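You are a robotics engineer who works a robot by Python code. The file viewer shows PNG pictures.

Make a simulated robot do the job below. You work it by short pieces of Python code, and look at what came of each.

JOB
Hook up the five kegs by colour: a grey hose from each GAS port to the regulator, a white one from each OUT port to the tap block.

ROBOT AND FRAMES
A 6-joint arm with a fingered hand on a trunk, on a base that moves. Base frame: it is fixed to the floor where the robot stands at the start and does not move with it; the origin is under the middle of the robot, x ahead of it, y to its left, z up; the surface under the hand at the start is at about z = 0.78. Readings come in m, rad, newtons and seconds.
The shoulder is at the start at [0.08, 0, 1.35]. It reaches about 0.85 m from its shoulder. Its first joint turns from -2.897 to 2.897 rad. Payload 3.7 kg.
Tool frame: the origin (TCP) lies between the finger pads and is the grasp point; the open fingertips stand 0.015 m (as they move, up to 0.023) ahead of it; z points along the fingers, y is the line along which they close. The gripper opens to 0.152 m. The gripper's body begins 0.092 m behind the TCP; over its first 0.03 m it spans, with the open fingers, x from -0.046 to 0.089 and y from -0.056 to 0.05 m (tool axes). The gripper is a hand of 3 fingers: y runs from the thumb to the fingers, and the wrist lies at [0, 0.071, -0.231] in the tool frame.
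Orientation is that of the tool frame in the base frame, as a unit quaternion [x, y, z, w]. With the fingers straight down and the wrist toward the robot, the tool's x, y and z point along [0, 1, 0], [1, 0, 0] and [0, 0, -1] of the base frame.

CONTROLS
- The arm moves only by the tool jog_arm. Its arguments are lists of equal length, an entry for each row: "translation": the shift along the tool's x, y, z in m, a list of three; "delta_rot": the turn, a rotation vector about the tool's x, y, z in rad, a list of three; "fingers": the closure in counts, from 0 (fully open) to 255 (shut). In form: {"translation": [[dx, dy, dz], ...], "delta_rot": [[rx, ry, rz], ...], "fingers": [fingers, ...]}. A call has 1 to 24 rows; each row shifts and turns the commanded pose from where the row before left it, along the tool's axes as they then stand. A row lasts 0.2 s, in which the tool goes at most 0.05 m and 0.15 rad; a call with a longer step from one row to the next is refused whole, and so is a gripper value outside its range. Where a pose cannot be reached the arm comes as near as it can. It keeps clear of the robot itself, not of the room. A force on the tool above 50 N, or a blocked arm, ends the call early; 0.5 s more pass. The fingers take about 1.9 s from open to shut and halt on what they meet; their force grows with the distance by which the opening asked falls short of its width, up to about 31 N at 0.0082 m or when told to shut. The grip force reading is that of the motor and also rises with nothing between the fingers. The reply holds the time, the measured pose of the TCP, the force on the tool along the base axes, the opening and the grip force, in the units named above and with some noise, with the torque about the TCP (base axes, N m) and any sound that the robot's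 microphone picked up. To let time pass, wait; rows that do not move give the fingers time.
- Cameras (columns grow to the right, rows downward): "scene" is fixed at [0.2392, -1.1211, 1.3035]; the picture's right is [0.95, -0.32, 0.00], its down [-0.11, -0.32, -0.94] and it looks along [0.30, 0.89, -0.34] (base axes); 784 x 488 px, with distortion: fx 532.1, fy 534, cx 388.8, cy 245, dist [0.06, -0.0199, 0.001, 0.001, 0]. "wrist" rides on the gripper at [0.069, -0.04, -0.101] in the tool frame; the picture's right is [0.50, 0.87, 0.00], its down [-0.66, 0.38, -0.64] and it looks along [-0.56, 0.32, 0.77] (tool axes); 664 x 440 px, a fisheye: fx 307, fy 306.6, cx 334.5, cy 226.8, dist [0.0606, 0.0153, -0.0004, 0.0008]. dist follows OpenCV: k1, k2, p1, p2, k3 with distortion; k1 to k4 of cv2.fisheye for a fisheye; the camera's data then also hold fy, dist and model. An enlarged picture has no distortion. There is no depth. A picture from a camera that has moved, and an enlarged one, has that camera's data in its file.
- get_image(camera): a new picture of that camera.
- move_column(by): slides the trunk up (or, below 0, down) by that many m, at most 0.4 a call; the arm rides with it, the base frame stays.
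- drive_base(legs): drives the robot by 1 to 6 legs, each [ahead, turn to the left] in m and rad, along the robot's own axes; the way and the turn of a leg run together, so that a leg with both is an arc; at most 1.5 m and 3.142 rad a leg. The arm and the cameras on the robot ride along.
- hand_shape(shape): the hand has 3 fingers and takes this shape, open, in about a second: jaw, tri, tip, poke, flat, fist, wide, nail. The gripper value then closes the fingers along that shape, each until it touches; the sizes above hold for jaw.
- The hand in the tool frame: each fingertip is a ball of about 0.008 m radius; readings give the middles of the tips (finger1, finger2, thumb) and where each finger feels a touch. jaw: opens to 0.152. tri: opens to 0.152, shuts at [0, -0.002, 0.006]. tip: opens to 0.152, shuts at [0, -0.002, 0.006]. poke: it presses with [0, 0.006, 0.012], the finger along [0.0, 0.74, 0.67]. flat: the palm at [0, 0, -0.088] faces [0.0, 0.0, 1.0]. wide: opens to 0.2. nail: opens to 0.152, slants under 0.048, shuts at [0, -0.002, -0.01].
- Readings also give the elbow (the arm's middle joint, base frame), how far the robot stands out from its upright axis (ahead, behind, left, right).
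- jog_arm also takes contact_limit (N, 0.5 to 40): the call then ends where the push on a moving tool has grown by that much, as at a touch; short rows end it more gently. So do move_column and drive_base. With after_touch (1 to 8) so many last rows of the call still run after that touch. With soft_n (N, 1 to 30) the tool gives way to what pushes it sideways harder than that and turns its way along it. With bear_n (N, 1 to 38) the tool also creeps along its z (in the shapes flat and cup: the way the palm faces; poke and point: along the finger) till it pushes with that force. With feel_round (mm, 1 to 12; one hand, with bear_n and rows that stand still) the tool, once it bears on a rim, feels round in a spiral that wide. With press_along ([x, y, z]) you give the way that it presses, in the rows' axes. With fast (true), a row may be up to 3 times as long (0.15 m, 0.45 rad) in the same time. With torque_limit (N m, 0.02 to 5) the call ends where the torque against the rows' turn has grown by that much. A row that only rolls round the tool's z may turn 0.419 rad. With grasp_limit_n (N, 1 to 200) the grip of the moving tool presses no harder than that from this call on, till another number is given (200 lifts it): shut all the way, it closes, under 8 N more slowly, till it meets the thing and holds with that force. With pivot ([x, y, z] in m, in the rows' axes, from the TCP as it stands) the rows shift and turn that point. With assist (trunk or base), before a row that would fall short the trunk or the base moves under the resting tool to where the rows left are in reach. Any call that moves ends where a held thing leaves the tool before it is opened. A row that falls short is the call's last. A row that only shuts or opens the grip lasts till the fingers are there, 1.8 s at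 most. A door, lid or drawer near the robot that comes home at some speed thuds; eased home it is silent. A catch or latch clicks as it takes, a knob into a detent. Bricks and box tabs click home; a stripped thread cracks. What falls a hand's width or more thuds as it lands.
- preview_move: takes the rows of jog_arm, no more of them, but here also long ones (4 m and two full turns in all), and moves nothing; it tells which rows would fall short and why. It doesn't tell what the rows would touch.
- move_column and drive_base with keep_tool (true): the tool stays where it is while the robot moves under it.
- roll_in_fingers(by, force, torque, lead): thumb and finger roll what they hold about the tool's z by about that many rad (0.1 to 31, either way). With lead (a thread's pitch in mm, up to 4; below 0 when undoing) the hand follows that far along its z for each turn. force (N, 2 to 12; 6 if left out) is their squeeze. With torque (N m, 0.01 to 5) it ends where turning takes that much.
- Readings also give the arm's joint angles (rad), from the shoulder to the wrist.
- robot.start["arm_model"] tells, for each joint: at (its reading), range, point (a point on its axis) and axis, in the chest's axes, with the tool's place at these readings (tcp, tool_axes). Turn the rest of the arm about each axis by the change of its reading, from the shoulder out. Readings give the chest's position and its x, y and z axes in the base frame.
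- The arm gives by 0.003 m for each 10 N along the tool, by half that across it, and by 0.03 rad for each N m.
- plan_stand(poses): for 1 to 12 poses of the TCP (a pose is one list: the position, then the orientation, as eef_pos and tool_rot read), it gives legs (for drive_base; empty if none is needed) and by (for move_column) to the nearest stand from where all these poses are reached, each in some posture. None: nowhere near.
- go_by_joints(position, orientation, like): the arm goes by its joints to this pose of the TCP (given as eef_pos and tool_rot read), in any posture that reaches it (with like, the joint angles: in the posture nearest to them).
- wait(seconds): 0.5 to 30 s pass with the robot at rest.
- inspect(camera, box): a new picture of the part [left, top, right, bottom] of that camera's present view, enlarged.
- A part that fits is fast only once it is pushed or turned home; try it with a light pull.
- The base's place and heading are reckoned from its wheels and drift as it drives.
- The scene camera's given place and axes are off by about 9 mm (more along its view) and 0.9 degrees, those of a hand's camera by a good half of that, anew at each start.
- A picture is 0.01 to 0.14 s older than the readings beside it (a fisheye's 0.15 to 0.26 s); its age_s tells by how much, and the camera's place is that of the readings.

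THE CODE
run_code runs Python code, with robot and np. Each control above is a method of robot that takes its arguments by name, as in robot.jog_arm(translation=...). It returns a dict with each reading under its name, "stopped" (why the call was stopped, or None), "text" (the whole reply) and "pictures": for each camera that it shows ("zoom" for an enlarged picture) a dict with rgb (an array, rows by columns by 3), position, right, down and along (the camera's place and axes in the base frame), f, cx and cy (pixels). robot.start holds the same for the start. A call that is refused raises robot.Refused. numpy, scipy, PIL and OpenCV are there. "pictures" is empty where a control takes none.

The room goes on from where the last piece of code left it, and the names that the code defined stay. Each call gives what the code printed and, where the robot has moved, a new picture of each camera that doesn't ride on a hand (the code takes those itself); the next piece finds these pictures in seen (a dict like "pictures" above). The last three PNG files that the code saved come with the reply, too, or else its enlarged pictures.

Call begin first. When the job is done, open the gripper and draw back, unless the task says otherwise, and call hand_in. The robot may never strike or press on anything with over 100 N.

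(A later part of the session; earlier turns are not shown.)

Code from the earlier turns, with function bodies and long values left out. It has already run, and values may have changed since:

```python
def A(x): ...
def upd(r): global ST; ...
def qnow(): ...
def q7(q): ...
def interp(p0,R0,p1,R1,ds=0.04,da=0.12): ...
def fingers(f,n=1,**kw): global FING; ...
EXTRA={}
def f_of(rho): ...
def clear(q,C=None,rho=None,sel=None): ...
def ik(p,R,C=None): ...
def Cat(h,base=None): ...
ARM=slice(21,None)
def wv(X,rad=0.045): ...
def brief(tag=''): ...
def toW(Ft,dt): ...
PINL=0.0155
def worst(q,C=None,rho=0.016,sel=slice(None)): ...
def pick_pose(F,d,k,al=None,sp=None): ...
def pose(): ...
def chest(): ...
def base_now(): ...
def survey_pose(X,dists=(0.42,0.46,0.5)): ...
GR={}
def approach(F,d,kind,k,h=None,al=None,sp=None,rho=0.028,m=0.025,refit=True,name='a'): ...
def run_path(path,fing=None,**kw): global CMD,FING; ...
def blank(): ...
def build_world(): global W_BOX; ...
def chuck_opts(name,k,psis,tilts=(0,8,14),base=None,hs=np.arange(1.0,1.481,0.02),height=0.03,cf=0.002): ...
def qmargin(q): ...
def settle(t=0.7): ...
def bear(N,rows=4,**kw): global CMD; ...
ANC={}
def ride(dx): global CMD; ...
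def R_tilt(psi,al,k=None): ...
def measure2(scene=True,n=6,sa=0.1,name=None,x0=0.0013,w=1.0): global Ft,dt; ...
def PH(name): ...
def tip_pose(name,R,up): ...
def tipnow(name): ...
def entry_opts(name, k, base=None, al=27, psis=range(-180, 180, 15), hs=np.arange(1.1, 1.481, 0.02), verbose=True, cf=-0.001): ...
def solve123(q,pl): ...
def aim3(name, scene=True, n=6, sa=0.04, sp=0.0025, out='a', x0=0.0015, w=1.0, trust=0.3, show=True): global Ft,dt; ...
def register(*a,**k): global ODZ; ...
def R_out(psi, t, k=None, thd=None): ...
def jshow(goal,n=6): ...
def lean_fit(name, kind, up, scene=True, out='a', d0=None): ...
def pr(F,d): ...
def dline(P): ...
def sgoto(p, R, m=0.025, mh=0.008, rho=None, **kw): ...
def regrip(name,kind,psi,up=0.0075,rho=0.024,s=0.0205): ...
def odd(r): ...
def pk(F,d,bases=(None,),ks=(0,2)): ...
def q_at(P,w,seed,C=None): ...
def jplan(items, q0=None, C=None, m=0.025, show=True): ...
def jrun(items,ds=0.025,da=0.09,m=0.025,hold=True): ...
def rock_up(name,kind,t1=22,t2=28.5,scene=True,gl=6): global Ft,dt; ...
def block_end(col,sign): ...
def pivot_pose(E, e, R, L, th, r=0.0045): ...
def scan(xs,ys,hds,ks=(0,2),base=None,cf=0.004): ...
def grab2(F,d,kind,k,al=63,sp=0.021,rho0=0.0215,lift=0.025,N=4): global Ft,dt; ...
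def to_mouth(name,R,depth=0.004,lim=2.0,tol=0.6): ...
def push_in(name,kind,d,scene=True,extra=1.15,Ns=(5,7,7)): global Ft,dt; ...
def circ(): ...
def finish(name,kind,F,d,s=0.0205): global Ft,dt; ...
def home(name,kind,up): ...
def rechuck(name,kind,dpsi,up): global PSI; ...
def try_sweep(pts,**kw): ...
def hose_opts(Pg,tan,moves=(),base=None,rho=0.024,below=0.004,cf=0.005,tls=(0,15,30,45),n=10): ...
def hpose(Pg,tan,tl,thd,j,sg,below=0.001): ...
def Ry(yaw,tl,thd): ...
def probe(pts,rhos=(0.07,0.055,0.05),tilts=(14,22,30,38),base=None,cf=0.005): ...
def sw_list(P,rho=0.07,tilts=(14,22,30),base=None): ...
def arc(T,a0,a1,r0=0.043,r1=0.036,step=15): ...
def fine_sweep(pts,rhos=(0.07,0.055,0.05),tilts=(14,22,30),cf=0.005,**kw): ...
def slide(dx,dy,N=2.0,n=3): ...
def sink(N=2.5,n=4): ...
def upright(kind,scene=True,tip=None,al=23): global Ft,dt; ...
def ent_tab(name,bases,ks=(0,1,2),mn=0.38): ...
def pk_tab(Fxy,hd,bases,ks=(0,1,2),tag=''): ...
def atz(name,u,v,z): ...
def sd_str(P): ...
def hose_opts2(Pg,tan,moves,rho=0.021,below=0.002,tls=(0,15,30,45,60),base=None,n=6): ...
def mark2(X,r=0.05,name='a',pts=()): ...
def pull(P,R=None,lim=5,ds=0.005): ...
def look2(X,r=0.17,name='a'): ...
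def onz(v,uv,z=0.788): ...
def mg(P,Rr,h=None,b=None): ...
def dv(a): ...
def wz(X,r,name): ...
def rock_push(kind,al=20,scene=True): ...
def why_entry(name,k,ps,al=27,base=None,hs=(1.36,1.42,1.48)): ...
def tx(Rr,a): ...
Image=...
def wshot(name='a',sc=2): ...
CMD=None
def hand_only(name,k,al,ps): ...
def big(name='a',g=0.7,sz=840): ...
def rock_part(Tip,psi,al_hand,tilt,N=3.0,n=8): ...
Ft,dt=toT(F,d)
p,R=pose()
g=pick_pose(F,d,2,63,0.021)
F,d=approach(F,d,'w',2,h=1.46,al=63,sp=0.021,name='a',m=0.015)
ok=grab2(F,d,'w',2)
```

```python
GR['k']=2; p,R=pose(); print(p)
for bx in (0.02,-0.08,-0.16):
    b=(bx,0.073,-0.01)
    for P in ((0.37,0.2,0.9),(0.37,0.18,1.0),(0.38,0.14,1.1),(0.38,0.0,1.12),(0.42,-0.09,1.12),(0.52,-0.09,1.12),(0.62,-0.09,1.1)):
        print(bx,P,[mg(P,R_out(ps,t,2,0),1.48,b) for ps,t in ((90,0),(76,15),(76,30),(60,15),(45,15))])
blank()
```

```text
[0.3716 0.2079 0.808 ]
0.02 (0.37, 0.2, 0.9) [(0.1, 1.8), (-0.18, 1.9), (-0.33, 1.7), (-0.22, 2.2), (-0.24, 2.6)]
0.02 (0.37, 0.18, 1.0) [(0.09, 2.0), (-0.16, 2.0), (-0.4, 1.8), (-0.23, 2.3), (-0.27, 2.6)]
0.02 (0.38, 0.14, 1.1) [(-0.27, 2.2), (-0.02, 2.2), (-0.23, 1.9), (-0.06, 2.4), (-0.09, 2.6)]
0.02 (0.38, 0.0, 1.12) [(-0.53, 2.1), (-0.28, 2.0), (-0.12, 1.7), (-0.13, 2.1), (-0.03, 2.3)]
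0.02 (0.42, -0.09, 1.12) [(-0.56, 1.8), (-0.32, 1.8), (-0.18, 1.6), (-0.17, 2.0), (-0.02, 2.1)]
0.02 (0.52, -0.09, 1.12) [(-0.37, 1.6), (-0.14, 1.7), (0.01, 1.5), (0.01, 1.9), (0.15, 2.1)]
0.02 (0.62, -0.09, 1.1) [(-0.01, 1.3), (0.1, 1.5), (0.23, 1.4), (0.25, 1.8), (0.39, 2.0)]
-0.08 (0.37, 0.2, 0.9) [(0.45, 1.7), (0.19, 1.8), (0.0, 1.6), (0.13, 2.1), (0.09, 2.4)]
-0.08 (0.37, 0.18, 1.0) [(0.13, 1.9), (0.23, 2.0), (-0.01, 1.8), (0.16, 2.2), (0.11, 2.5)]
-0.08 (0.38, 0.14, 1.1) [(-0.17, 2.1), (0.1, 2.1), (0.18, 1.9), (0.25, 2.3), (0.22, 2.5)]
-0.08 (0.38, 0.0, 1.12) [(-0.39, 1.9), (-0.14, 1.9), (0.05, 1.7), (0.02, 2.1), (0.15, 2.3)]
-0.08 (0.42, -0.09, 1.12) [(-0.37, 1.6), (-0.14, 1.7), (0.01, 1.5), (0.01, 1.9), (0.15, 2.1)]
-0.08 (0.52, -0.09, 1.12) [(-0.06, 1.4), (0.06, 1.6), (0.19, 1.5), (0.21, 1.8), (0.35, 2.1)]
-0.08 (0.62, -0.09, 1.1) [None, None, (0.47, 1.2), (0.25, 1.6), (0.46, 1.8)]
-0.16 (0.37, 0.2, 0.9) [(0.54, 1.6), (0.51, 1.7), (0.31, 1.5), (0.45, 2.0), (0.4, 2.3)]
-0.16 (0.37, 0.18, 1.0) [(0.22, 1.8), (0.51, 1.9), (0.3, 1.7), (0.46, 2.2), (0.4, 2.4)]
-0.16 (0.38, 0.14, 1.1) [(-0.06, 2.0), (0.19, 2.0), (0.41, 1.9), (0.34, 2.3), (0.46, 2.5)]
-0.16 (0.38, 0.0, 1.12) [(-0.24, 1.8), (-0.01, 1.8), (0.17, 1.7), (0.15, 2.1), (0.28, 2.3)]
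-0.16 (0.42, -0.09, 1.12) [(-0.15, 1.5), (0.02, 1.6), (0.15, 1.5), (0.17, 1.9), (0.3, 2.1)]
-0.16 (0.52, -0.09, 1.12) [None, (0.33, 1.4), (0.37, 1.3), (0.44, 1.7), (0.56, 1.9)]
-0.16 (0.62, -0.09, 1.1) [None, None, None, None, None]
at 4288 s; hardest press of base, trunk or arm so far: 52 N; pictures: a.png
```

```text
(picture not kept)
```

```python
p,R=pose(); pull((0.37,0.2,0.86),R_tilt(np.radians(92),-15),lim=3)
def basek(dx):
    global CMD
    p,R=pose(); b=base_now(); h=chest()[0][2]; res=[]
    for t in np.linspace(0,1,8):
        C=Cat(h,(b[0]+dx*t*np.cos(b[2]),b[1]+dx*t*np.sin(b[2]),b[2])); q=ik(p,R,C); assert q is not None,'no ik'; res.append((qmargin(q),clear(q,C,0.016,ARM)))
    res=A(res); print('basek margin',res[:,0].min().round(2),'clear',res[:,1].min().round(3)); assert res[1:,0].min()>min(0.02,res[0,0]) and res[:,1].min()>0.015
    r=upd(robot.drive_base(legs=[[float(dx),0.0]],keep_tool=True)); CMD=None; print(r['stopped'],odd(r),base_now()); settle(0.8); brief()
basek(-0.14)
pull((0.37,0.18,1.0),R_out(76,8,2,0),lim=3,ds=0.006); look2(A([0.48,0.08,0.98]),0.2,'a')
pull((0.385,0.14,1.11),R_out(60,18,2,0),lim=3,ds=0.006); look2(A([0.48,0.08,0.98]),0.2,'b')
```

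```text
pulled F [0.13, -0.21, -0.32] open 0.0149 grip 11.2 rho [15.4 15.8 15.6] tz [-10.7 -11.7  -9.9] h [87.7 88.4 92.8] touch [[8, 8, -8], [-7, 8, -7], [0, -10, -4]]
[0.3704 0.1992 0.8592]
basek margin 0.11 clear 0.081
None {} [-0.1209  0.0718 -0.0069]
 F [0.38, 0.25, -0.11] open 0.0148 grip 11.1 rho [15.4 15.8 15.6] tz [-10.7 -11.7  -9.9] h [87.6 88.3 92.7] touch [[7, 8, -7], [-7, 8, -7], [1, -10, -3]]
pulled F [-0.1, 0.1, 0.0] open 0.0149 grip 10.7 rho [15.  15.4 15.6] tz [-10.3 -10.9  -9.9] h [231.1 228.1 229.7] touch [[6, 7, -8], [-6, 7, -6], [0, -10, -3]]
[0.369  0.1796 0.9994]
pulled F [-0.13, -0.05, -0.61] open 0.0147 grip 11.2 rho [15.  15.4 15.6] tz [-10.3 -10.9  -9.9] h [341.8 335.4 341.5] touch [[7, 7, -7], [-6, 8, -8], [0, -10, -3]]
[0.3848 0.1399 1.1097]
at 4308 s; hardest press of base, trunk or arm so far: 52 N; pictures: scene, a.png, b.png
```

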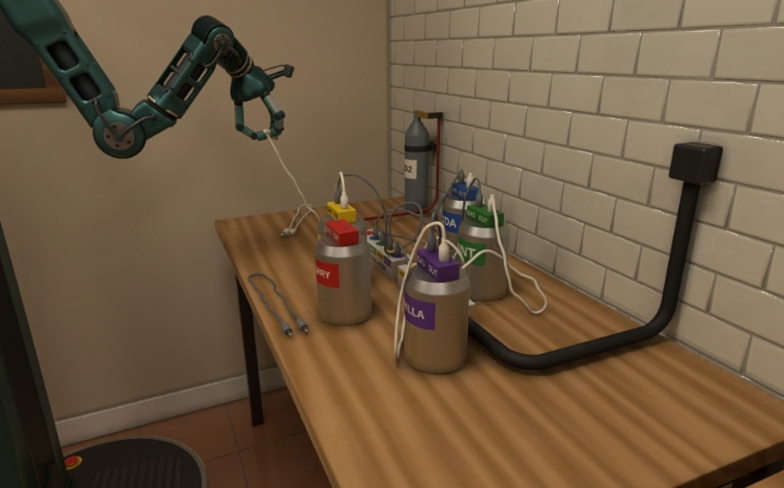

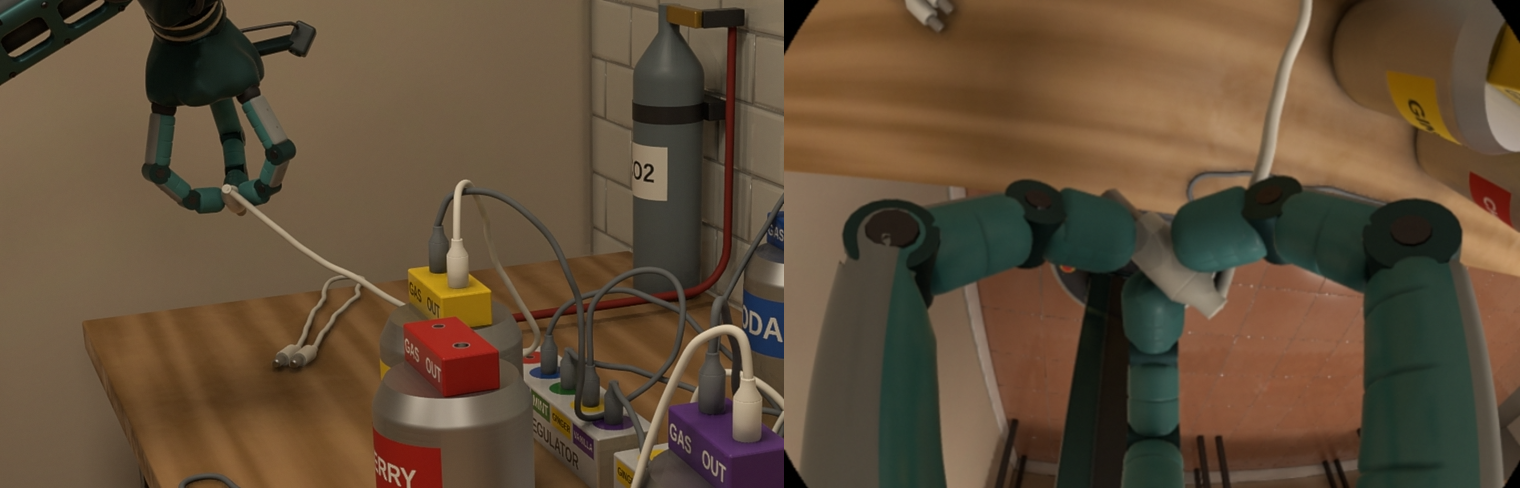

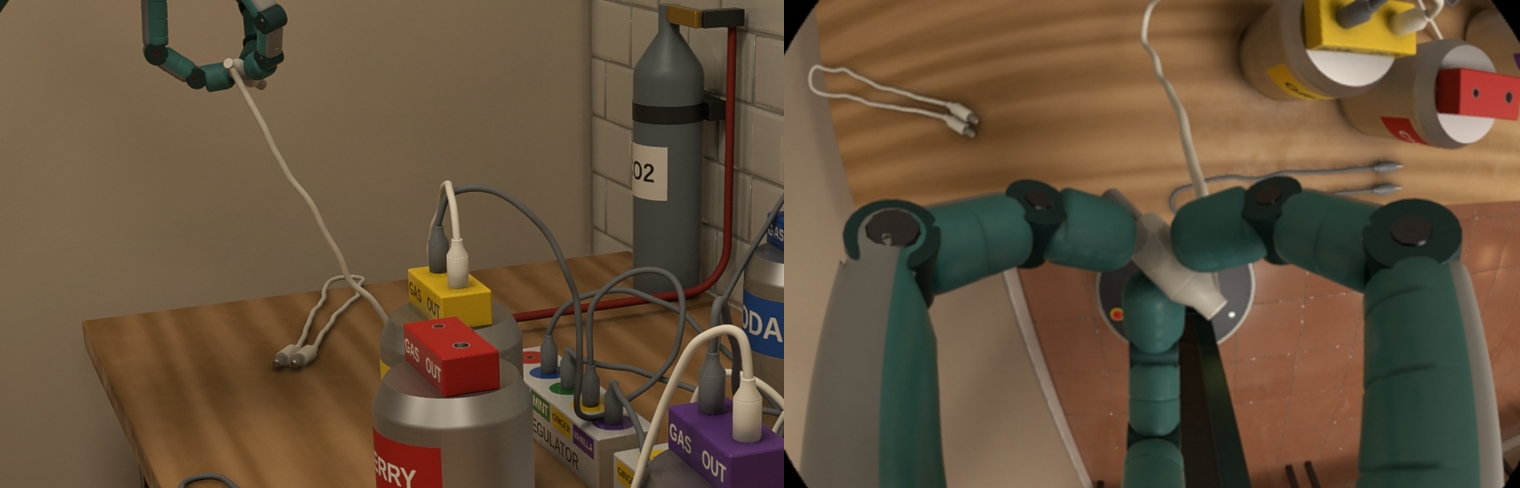

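```python
pull((0.37,0.02,1.14),R_out(45,22,2,0),lim=3,ds=0.006); look2(A([0.46,0.0,0.98]),0.2,'a')
print(mg((0.38,-0.12,1.14),R_out(40,25,2,-10)))
pull((0.38,-0.12,1.14),R_out(40,25,2,-10),lim=3,ds=0.006); look2(A([0.46,0.0,0.98]),0.2,'b')
```

```text
pulled F [0.12, 0.07, -0.23] open 0.0147 grip 10.5 rho [15.  15.4 15.6] tz [-10.3 -10.9  -9.9] h [370.2 363.9 372.5] touch [[8, 7, -8], [-7, 7, -8], [0, -10, -2]]
[0.3695 0.0203 1.1392]
(0.23, 2.1)
pulled F [0.01, 0.12, -0.33] open 0.0149 grip 11.1 rho [15.  15.4 15.6] tz [-10.3 -10.9  -9.9] h [372.  364.  373.8] touch [[6, 7, -8], [-7, 7, -8], [0, -10, -3]]
[ 0.3796 -0.1205  1.1405]
at 4321 s; hardest press of base, trunk or arm so far: 52 N; pictures: scene, a.png, b.png
```

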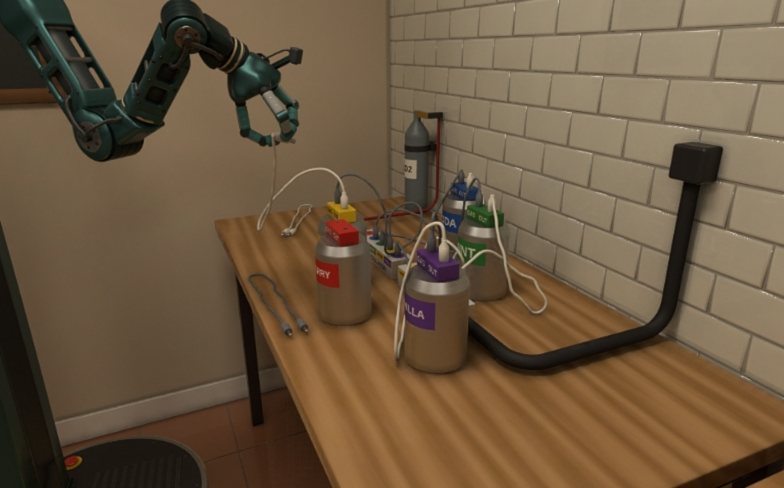

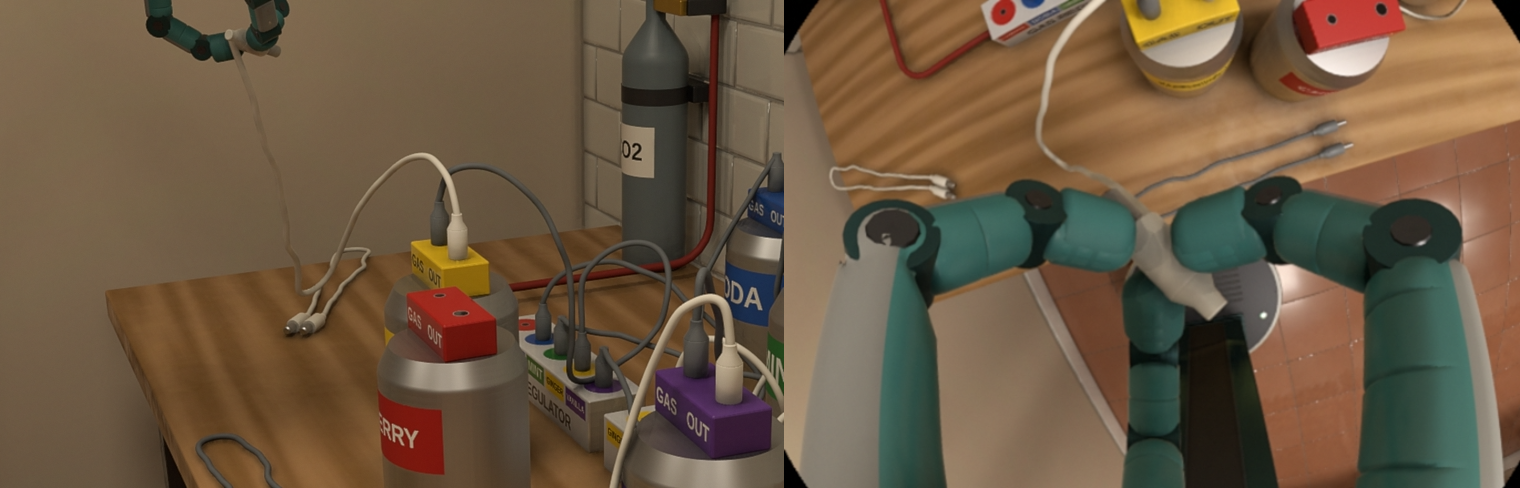

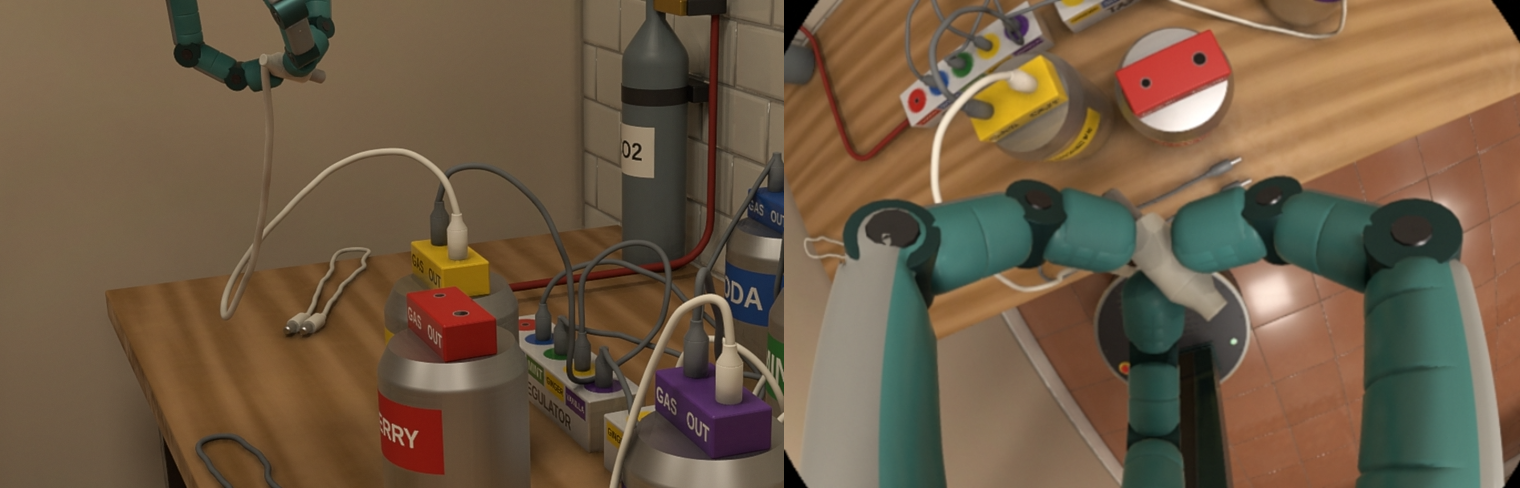

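```python
EXTRA['w1a']=(A([0.507,-0.038,1.01]),A([0.47,-0.02,1.075]),0.004); build_world()
print(mg((0.50,-0.09,1.13),R_out(50,20,2,-10)),mg((0.58,-0.08,1.10),R_out(60,22,2,0)))
pull((0.49,-0.09,1.14),R_out(50,20,2,-10),lim=3,ds=0.006); look2(A([0.48,-0.04,0.98]),0.2,'a')
basek(0.09)
pull((0.61,-0.08,1.09),R_out(60,20,2,0),lim=3,ds=0.006); look2(A([0.52,-0.04,0.98]),0.2,'b')
```

```text
(0.33, 2.0) (0.53, 1.6)
pulled F [0.12, 0.11, 0.0] open 0.0149 grip 10.7 rho [15.  15.4 15.6] tz [-10.3 -10.9  -9.9] h [372.7 365.4 372.4] touch [[7, 7, -8], [-7, 8, -8], [0, -10, -3]]
[ 0.4908 -0.0913  1.1404]
basek margin 0.11 clear 0.146
None {} [-0.0319  0.071  -0.0039]
 F [0.02, 0.22, -0.18] open 0.0149 grip 11.3 rho [15.  15.4 15.6] tz [-10.3 -10.9  -9.9] h [372.2 364.9 371.9] touch [[7, 7, -8], [-7, 7, -7], [0, -11, -4]]
pulled F [-0.27, 0.5, -0.19] open 0.0148 grip 11.8 rho [15.  15.4 15. ] tz [-10.3 -10.9 -11. ] h [320.7 313.5 321.2] touch [[7, 7, -8], [-7, 7, -8], [0, -9, -3]]
[ 0.61   -0.0806  1.0884]
at 4337 s; hardest press of base, trunk or arm so far: 52 N; pictures: scene, a.png, b.png
```

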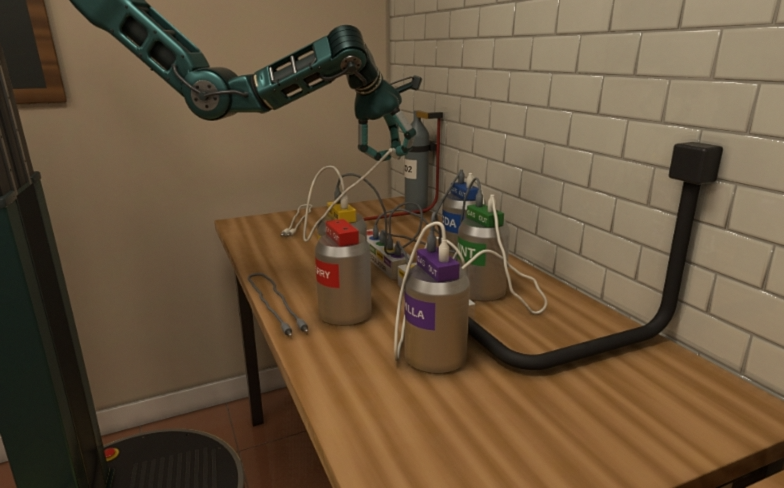

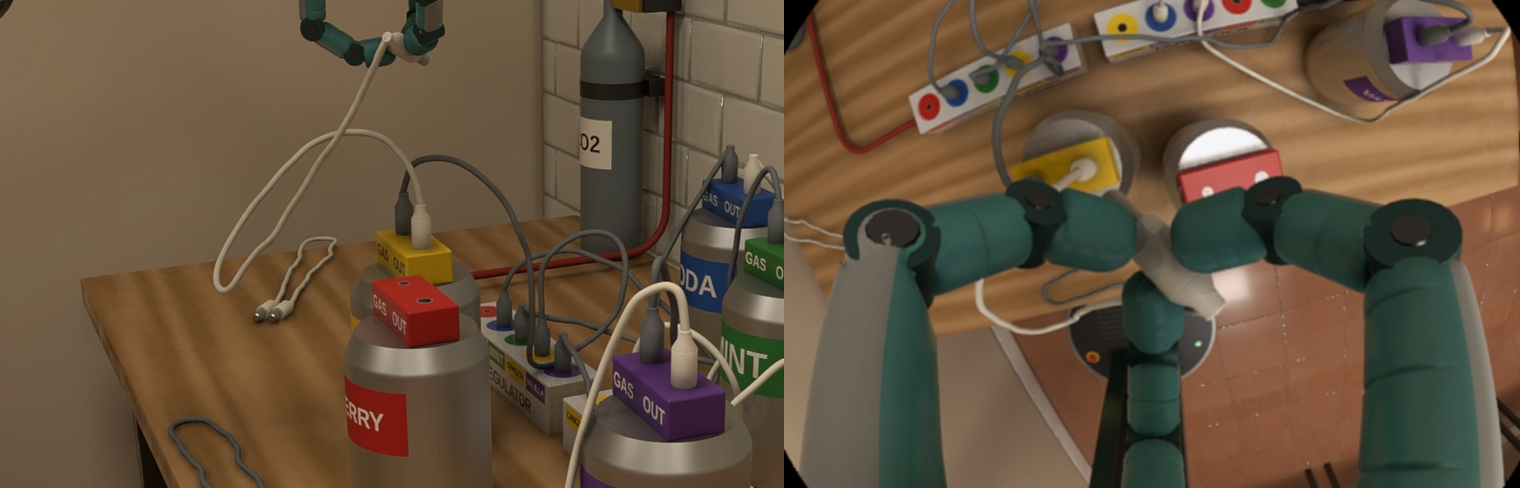

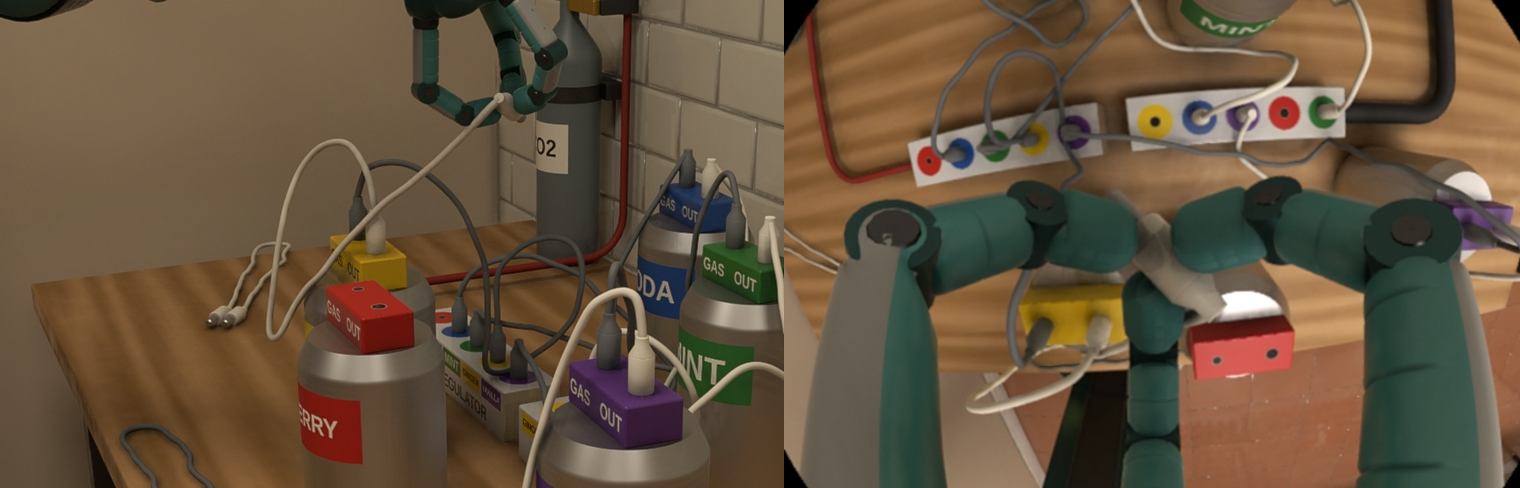

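```python
NAME='tap_yellow'; PSI=np.radians(76); Rv=R_tilt(PSI,24)
def mc(P,R_,bx,h=1.48):
    b=base_now(); C=Cat(h,(bx,b[1],b[2])); q=ik(A(P),R_,C)
    return None if q is None else (round(float(qmargin(q)),2),round(float(clear(q,C,0.016,ARM)),3),round(float(clear(q,C,0.016)),3))
for up in (0.2,0.15,0.1,0.06,0.04,0.012,0):
    for tt in (0,15,30):
        if up<0.06 and tt>15: continue
        R_=tx(Rv,tt); g=tip_pose(NAME,R_,up); print(up,tt,[mc(*g,bx) for bx in (0.03,0.08,0.13,0.18)])
blank()
```

```text
0.2 0 [(0.26, 0.111, 0.088), (0.1, 0.111, 0.088), (-0.05, 0.088, 0.088), (-0.16, 0.061, 0.061)]
0.2 15 [(0.32, 0.094, 0.083), (0.19, 0.094, 0.083), (0.08, 0.083, 0.083), (0.0, 0.068, 0.068)]
0.2 30 [(0.48, 0.072, 0.072), (0.38, 0.072, 0.072), (0.31, 0.072, 0.072), (0.24, 0.072, 0.072)]
0.15 0 [None, (0.27, 0.083, 0.063), (0.11, 0.082, 0.063), (0.0, 0.061, 0.061)]
0.15 15 [(0.48, 0.067, 0.056), (0.34, 0.067, 0.056), (0.24, 0.067, 0.057), (0.17, 0.059, 0.057)]
0.15 30 [(0.64, 0.043, 0.043), (0.54, 0.043, 0.043), (0.37, 0.043, 0.043), (0.21, 0.043, 0.043)]
0.1 0 [None, (0.31, 0.06, 0.058), (0.29, 0.06, 0.058), (0.18, 0.049, 0.049)]
0.1 15 [(0.44, 0.042, 0.042), (0.52, 0.042, 0.042), (0.41, 0.042, 0.042), (0.34, 0.04, 0.04)]
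0.1 30 [(0.72, 0.023, 0.023), (0.53, 0.023, 0.023), (0.35, 0.023, 0.023), (0.18, 0.023, 0.023)]
0.06 0 [None, None, (0.46, 0.048, 0.043), (0.32, 0.042, 0.042)]
0.06 15 [(0.07, 0.028, 0.028), (0.61, 0.028, 0.028), (0.56, 0.027, 0.027), (0.39, 0.02, 0.02)]
0.06 30 [(0.56, 0.011, 0.011), (0.55, 0.005, 0.005), (0.36, 0.001, 0.001), (0.18, -0.002, -0.002)]
0.04 0 [None, None, (0.41, 0.045, 0.029), (0.4, 0.039, 0.029)]
0.04 15 [None, (0.49, 0.028, 0.028), (0.59, 0.017, 0.017), (0.4, 0.009, 0.009)]
0.012 0 [None, None, (0.12, 0.044, 0.011), (0.52, 0.033, 0.011)]
0.012 15 [None, (0.26, 0.022, 0.01), (0.62, 0.004, 0.004), (0.42, -0.004, -0.004)]
0 0 [None, None, None, (0.53, 0.03, 0.007)]
0 15 [None, (0.1, 0.02, 0.003), (0.58, -0.0, -0.0), (0.43, -0.009, -0.009)]
at 4337 s; hardest press of base, trunk or arm so far: 52 N; pictures: a.png
```

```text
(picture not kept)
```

```python
basek(0.085)
pull(*tip_pose(NAME,tx(Rv,8),0.19),lim=3,ds=0.005)
pull(*tip_pose(NAME,tx(Rv,5),0.11),lim=3,ds=0.005); look2(A([0.56,-0.04,0.96]),0.2,'a')
basek(0.115); look2(A([0.56,-0.04,0.96]),0.2,'b'); print(base_now())
```

```text
basek margin 0.19 clear 0.115
None {} [ 0.0504  0.0657 -0.0039]
 F [-0.08, 0.14, -0.4] open 0.0146 grip 10.9 rho [15.  15.4 13.8] tz [-10.3 -10.9 -10.7] h [320.2 313.  320.4] touch [[7, 6, -9], [-7, 8, -9], [0, -9, -3]]
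pulled F [0.04, 0.03, -0.08] open 0.0146 grip 11.0 rho [15.  15.4 13.8] tz [-10.3 -10.9 -10.7] h [272.4 269.2 263.2] touch [[7, 7, -9], [-6, 7, -9], [0, -9, -4]]
[ 0.647  -0.0928  1.0384]
pulled F [0.06, 0.21, 0.11] open 0.0145 grip 10.9 rho [15.  15.4 13.8] tz [-10.3 -10.9 -10.7] h [192.8 191.  184. ] touch [[8, 8, -9], [-7, 7, -9], [0, -9, -4]]
[ 0.6478 -0.0924  0.9594]
basek margin 0.14 clear 0.038
None {} [ 0.1651  0.0696 -0.0049]
 F [0.07, 0.0, -0.06] open 0.0145 grip 11.6 rho [15.  15.4 13.8] tz [-10.3 -10.9 -10.7] h [191.8 190.  183. ] touch [[7, 7, -9], [-8, 7, -9], [1, -8, -4]]
[ 0.1649  0.0696 -0.0049]
at 4353 s; hardest press of base, trunk or arm so far: 52 N; pictures: scene, a.png, b.png
```

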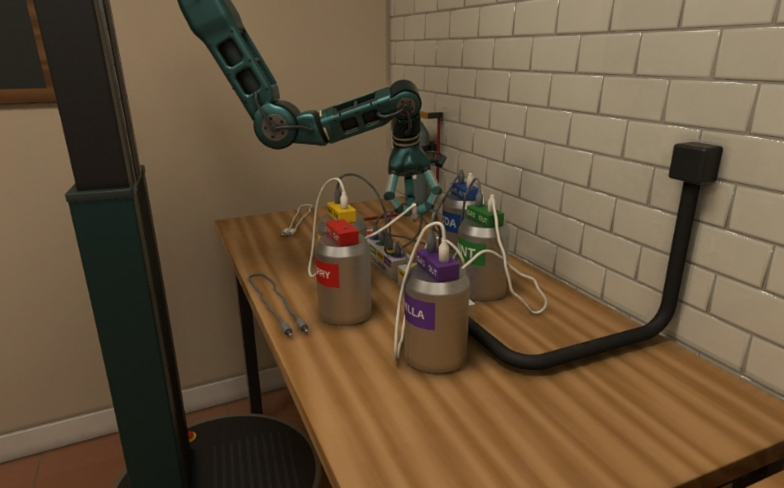

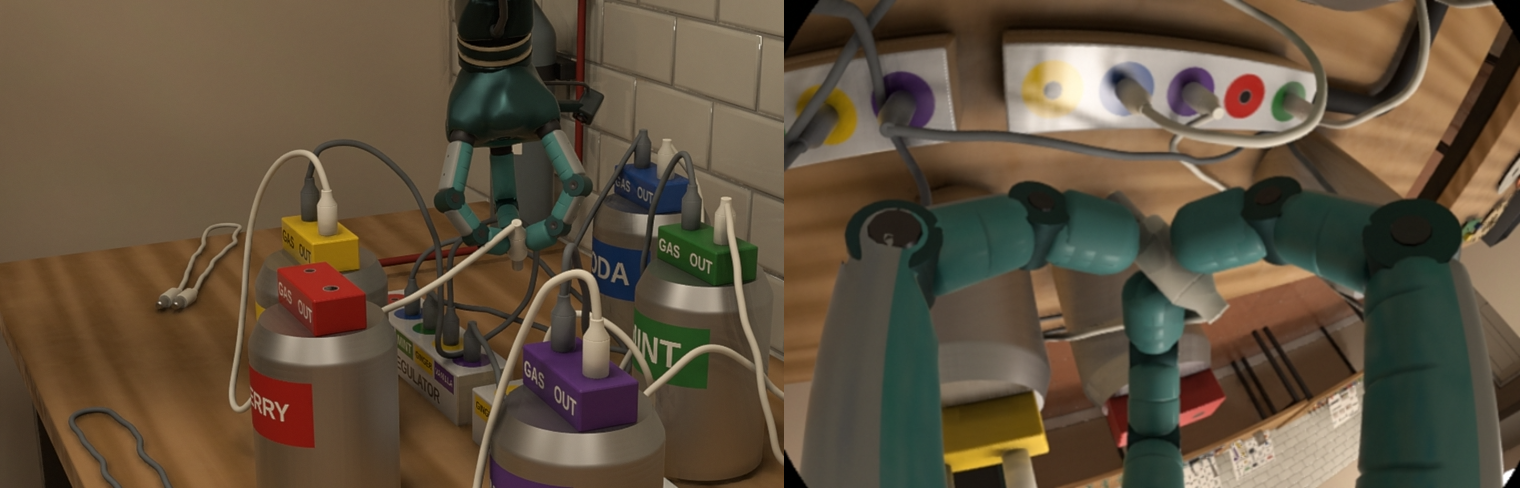

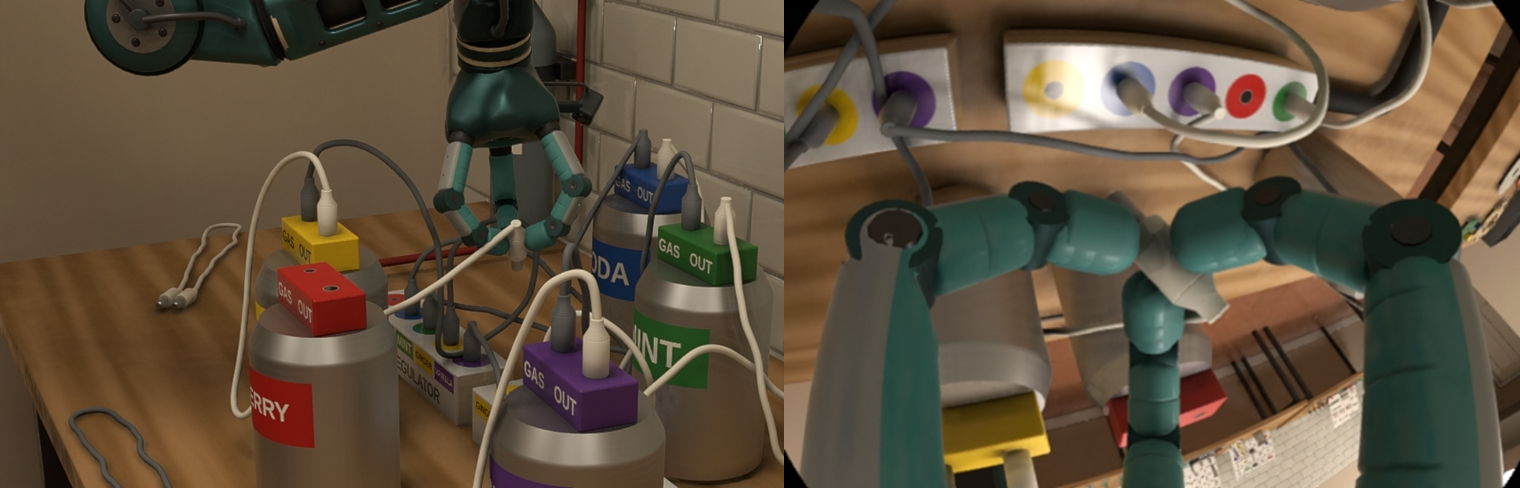

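```python
VS=measure2(scene=True,sa=0.06,name='b')
ANC.setdefault((NAME,'w'),np.zeros(3)); print(ANC[NAME,'w'])
print(mc(*tip_pose(NAME,Rv,0.0),base_now()[0]),mc(*tip_pose(NAME,Rv,-0.008),base_now()[0]))
pull(*tip_pose(NAME,Rv,0.06),lim=3,ds=0.004)
e=aim3(NAME,scene=False,x0=0.001,w=1.0,sa=0.02,out='a'); wshot('c',1.6)
```

```text
fit 152 tip [  0.1 -16.5  10.8] [ 0.0042 -0.7611  0.6486] [(102, 115, 192), (72, 96, 142)] [[3.3, -0.2]]
  fit 149 tip [  0.1 -16.5  10.8] [ 0.0038 -0.7612  0.6485] [(98, 115, 192), (73, 97, 143)] [[3.3, -0.1]]
alpha 49.6 side 0.2  sp 16.5  axis offset from pinch (u,v,z) mm [-0.5  0.2  0.6]
[0. 0. 0.]
(0.41, 0.034, 0.007) (0.33, 0.032, -0.001)
pulled F [0.23, 0.23, 0.13] open 0.0145 grip 11.1 rho [15.  15.4 13.8] tz [-10.3 -10.9 -10.7] h [140.6 141.1 132.4] touch [[7, 7, -9], [-7, 8, -10], [0, -9, -4]]
[ 0.6498 -0.0919  0.9082]
alpha 50.7 side 1.0  sp 17.5  axis offset from pinch (u,v,z) mm [-0.1 -0.3  0.1]
   [(108, 114, 191)] [] fresh  hole [-1.3  2.6  0. ] tip-hole [ 1.4 -2.3 60.3] tilt 26.8
at 4358 s; hardest press of base, trunk or arm so far: 52 N; pictures: scene, b.png, a.png, c.png
```

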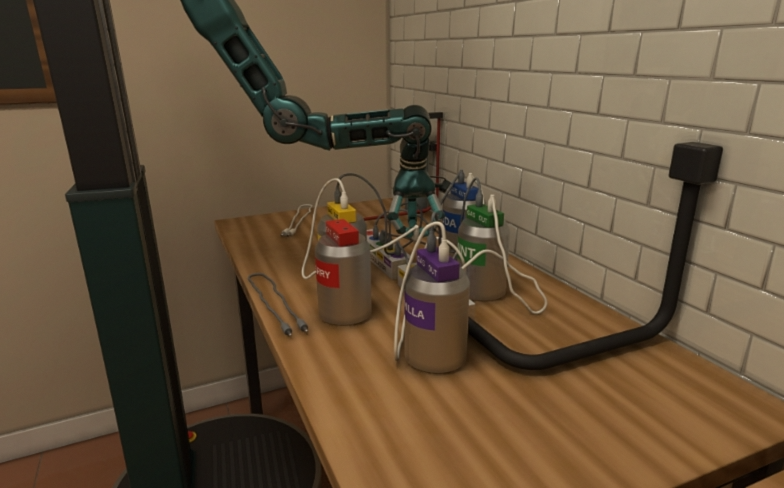

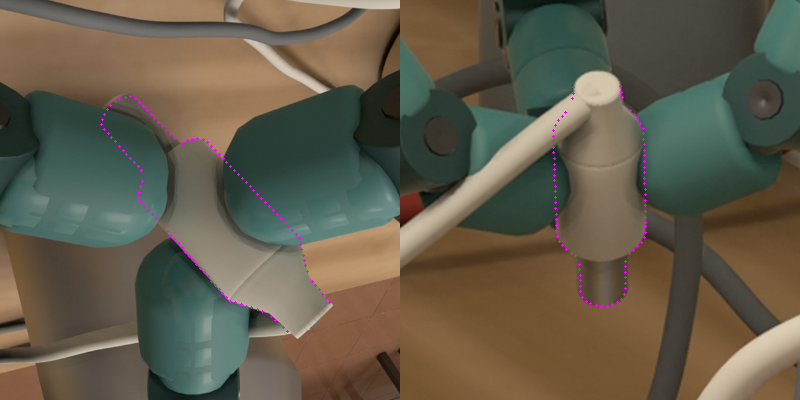

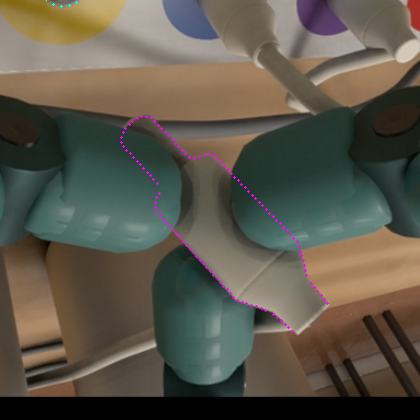

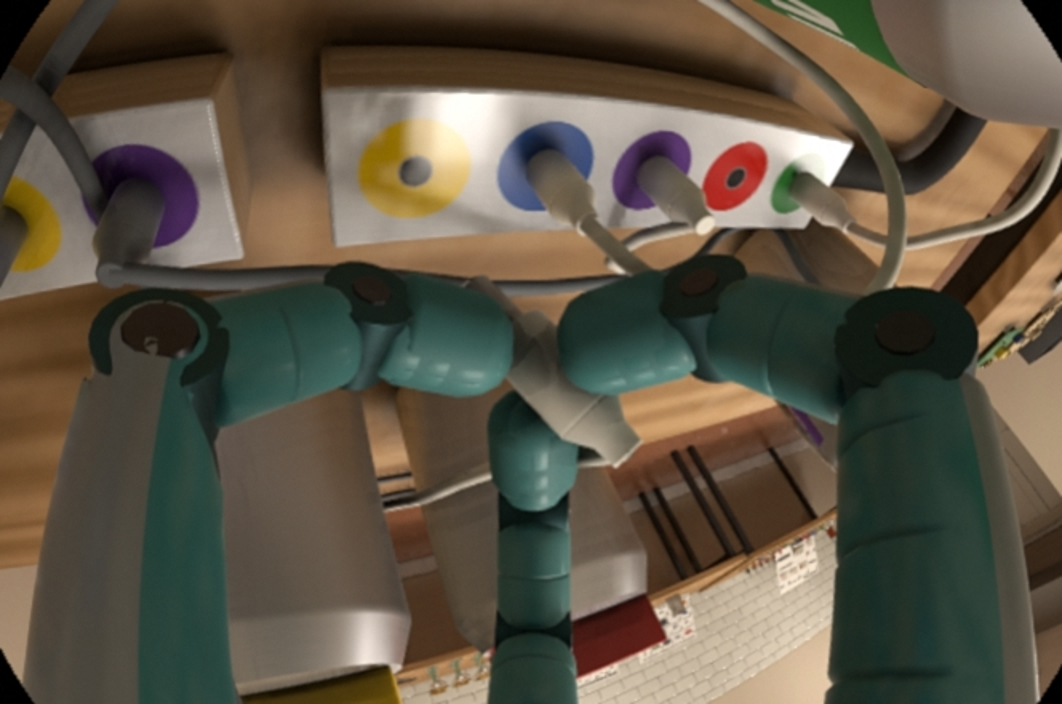

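```python
pull(*tip_pose(NAME,Rv,0.03),lim=3,ds=0.003)
e=aim3(NAME,scene=False,x0=0.001,w=1.0,sa=0.02,out='b')
g=tip_pose(NAME,Rv,0.011); r=run_path(interp(*pose(),*g,0.003),contact_limit=3); brief()
e=aim3(NAME,scene=False,x0=0.001,w=1.0,sa=0.02,out='a'); big('a',0.8,700); wshot('c',1.6)
```

```text
pulled F [-0.06, -0.11, 0.14] open 0.0145 grip 11.2 rho [15.  15.4 13.8] tz [-10.3 -10.9 -10.7] h [111.4 111.9 103.2] touch [[7, 7, -9], [-7, 6, -9], [-1, -9, -4]]
[ 0.6487 -0.0896  0.879 ]
alpha 51.0 side 1.0  sp 16.9  axis offset from pinch (u,v,z) mm [-0.8  0.2  1. ]
   [(115, 116, 191)] [] fresh  hole [-1.9  1.6  0. ] tip-hole [ 0.8 -0.2 31.2] tilt 27.1
 F [0.1, -0.6, 0.5] open 0.0145 grip 11.5 rho [15.  15.4 13.8] tz [-10.3 -10.9 -10.7] h [92.2 92.7 83.9] touch [[7, 7, -9], [-7, 7, -8], [0, -9, -3]]
alpha 49.9 side -0.2  sp 16.3  axis offset from pinch (u,v,z) mm [-1.2  0.4  1.4]
   [(108, 118, 192)] [] fresh  hole [-3.   2.1  0. ] tip-hole [-0.3 -0.1 12.4] tilt 25.8
at 4364 s; hardest press of base, trunk or arm so far: 52 N; pictures: scene, b.png, a.png, c.png
```

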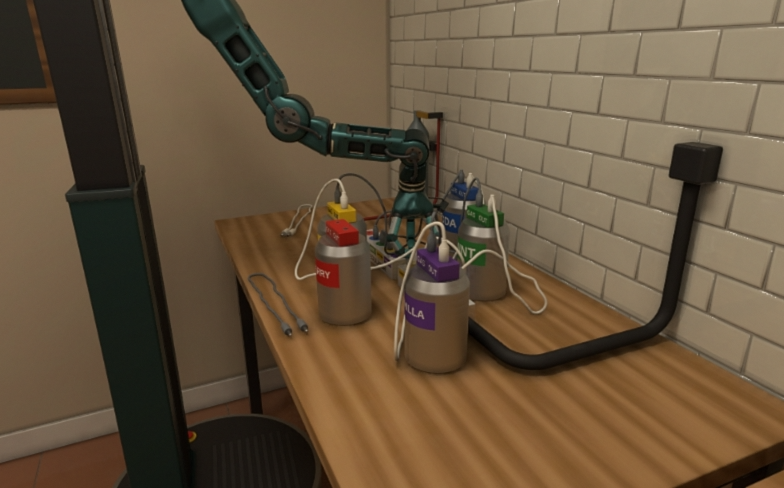

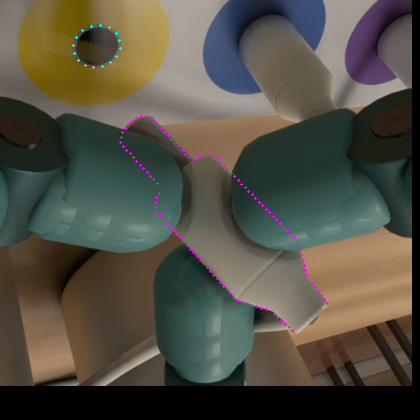

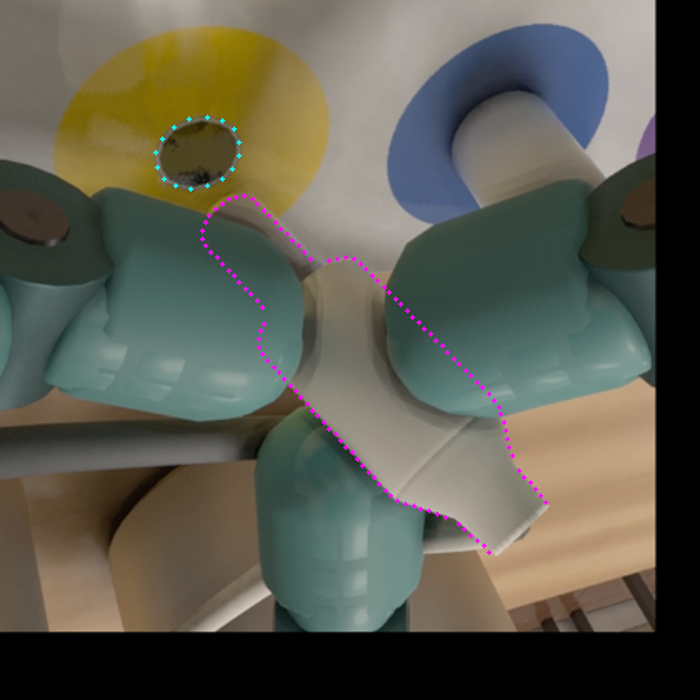

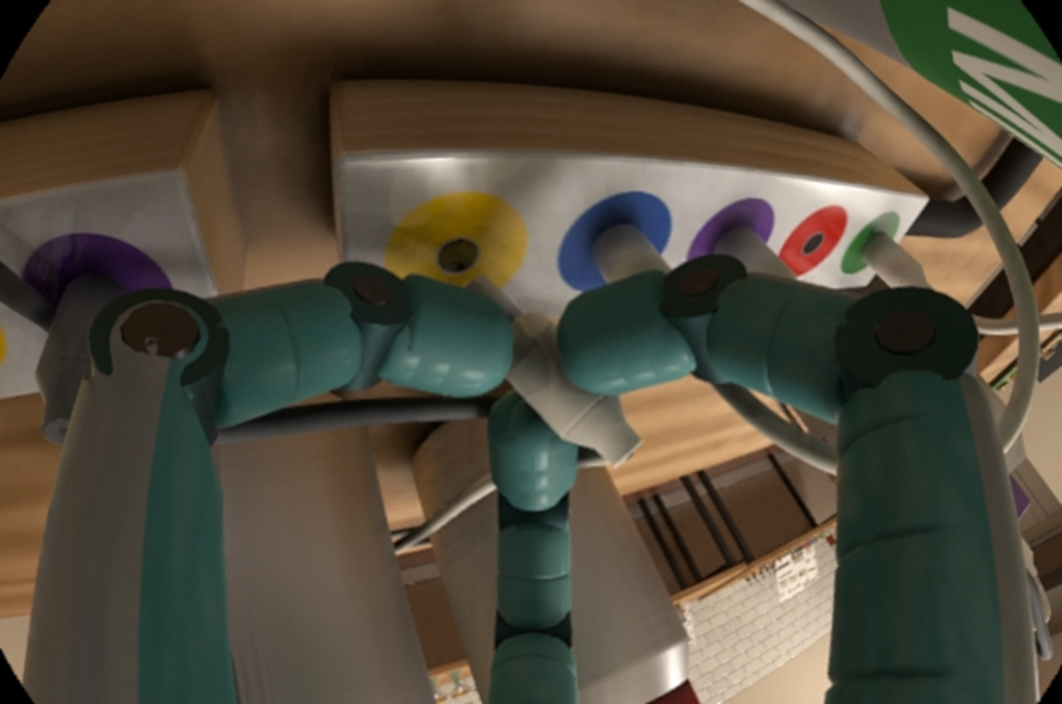

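```python
ANC[NAME,'w'][:2]+=[0.0,0.0005]
to_mouth(NAME,Rv); e=sink(); brief()
def wzoom(X,r=0.025,name='a',g=0.7):
    v=wv(X,r); im=v['rgb'].astype(float); Image.fromarray(np.clip(255*(im/255)**g,0,255).astype(np.uint8)).save(name+'.png')
wzoom(PH(NAME)+[0,0,0.004])
```

```text
above [-0.6 -0.1  3.7] 0
STOP: stopped in row 8: the force on the tool changed by as much as was asked; the commanded pos
mouth [ 1.3 -0.6 -1.5]
 F [0.32, -0.33, 0.65] open 0.0145 grip 10.8 rho [15.  15.4 13.8] tz [-10.3 -10.9 -10.7] h [78.5 79.  70.2] touch [[6, 7, -9], [-7, 7, -9], [0, -8, -4]]
sink [ 0.8 -1.  -4. ] [1.09, -0.38, 1.91]
 F [1.09, -0.38, 1.91] open 0.0146 grip 11.0 rho [15.  15.4 13.8] tz [-10.3 -10.9 -10.7] h [76.1 76.5 67.7] touch [[7, 8, -9], [-7, 7, -9], [0, -9, -4]]
at 4369 s; hardest press of base, trunk or arm so far: 52 N; pictures: scene, a.png
```

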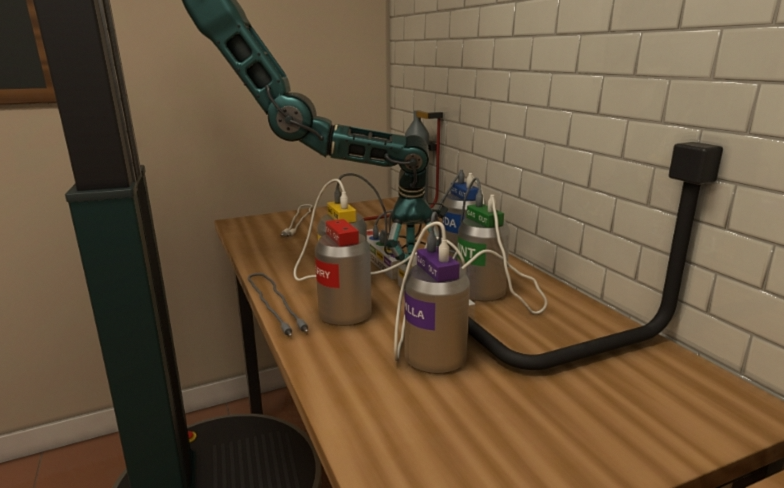

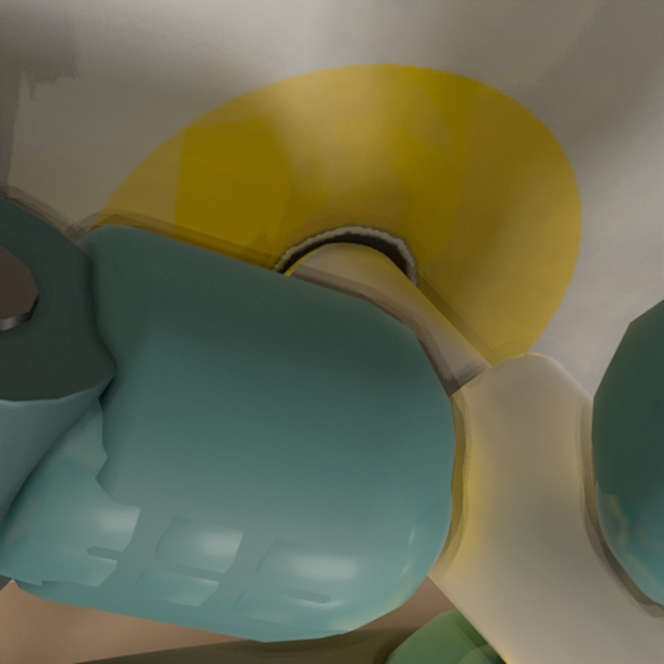

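```python
slide(0.7,0.0,N=2.5); brief(); print(tipnow(NAME))
fingers(255,1,grasp_limit_n=8); F,d=toW(Ft,dt); Tip=F+PINL*d; Tip[:2]=(Tip[:2]*2+PH(NAME)[:2])/3
Ft,dt=rock_part(Tip,PSI,23,14); bear(3,3); brief(); print(tipnow(NAME))
F,d=lean_fit(NAME,'w',0.012,scene=False,d0=toW(Ft,dt)[1]); big('a',0.7,600)
```

```text
slid [ 1.7 -0.5 -5. ] [0.37, 0.4, 1.02]
 F [0.37, 0.4, 1.02] open 0.0145 grip 11.1 rho [15.  15.4 12.1] tz [-10.3 -10.9 -12.2] h [75.  75.5 68.8] touch [[8, 7, -8], [-7, 7, -8], [0, -7, -6]]
[ 1.7199 -0.5093 -5.0428]
None {}
 F [0.42, -3.2, 2.89] open 0.0117 grip 8.1 rho [15.8 15.2 11.2] tz [-10.1  -9.8 -11.6] h [74.  73.6 67.8] touch [[7, 8, -7], [-7, 7, -8], [-2, -5, -4]]
[ 0.1644 -0.3973 -8.3792]
lean fit: face [-0.7 -4.5 12.3] d [ 0.094  0.254 -0.963] tilt 15.7 depth 2.7 [(112, 120, 187)]
at 4375 s; hardest press of base, trunk or arm so far: 52 N; pictures: scene, a.png
```

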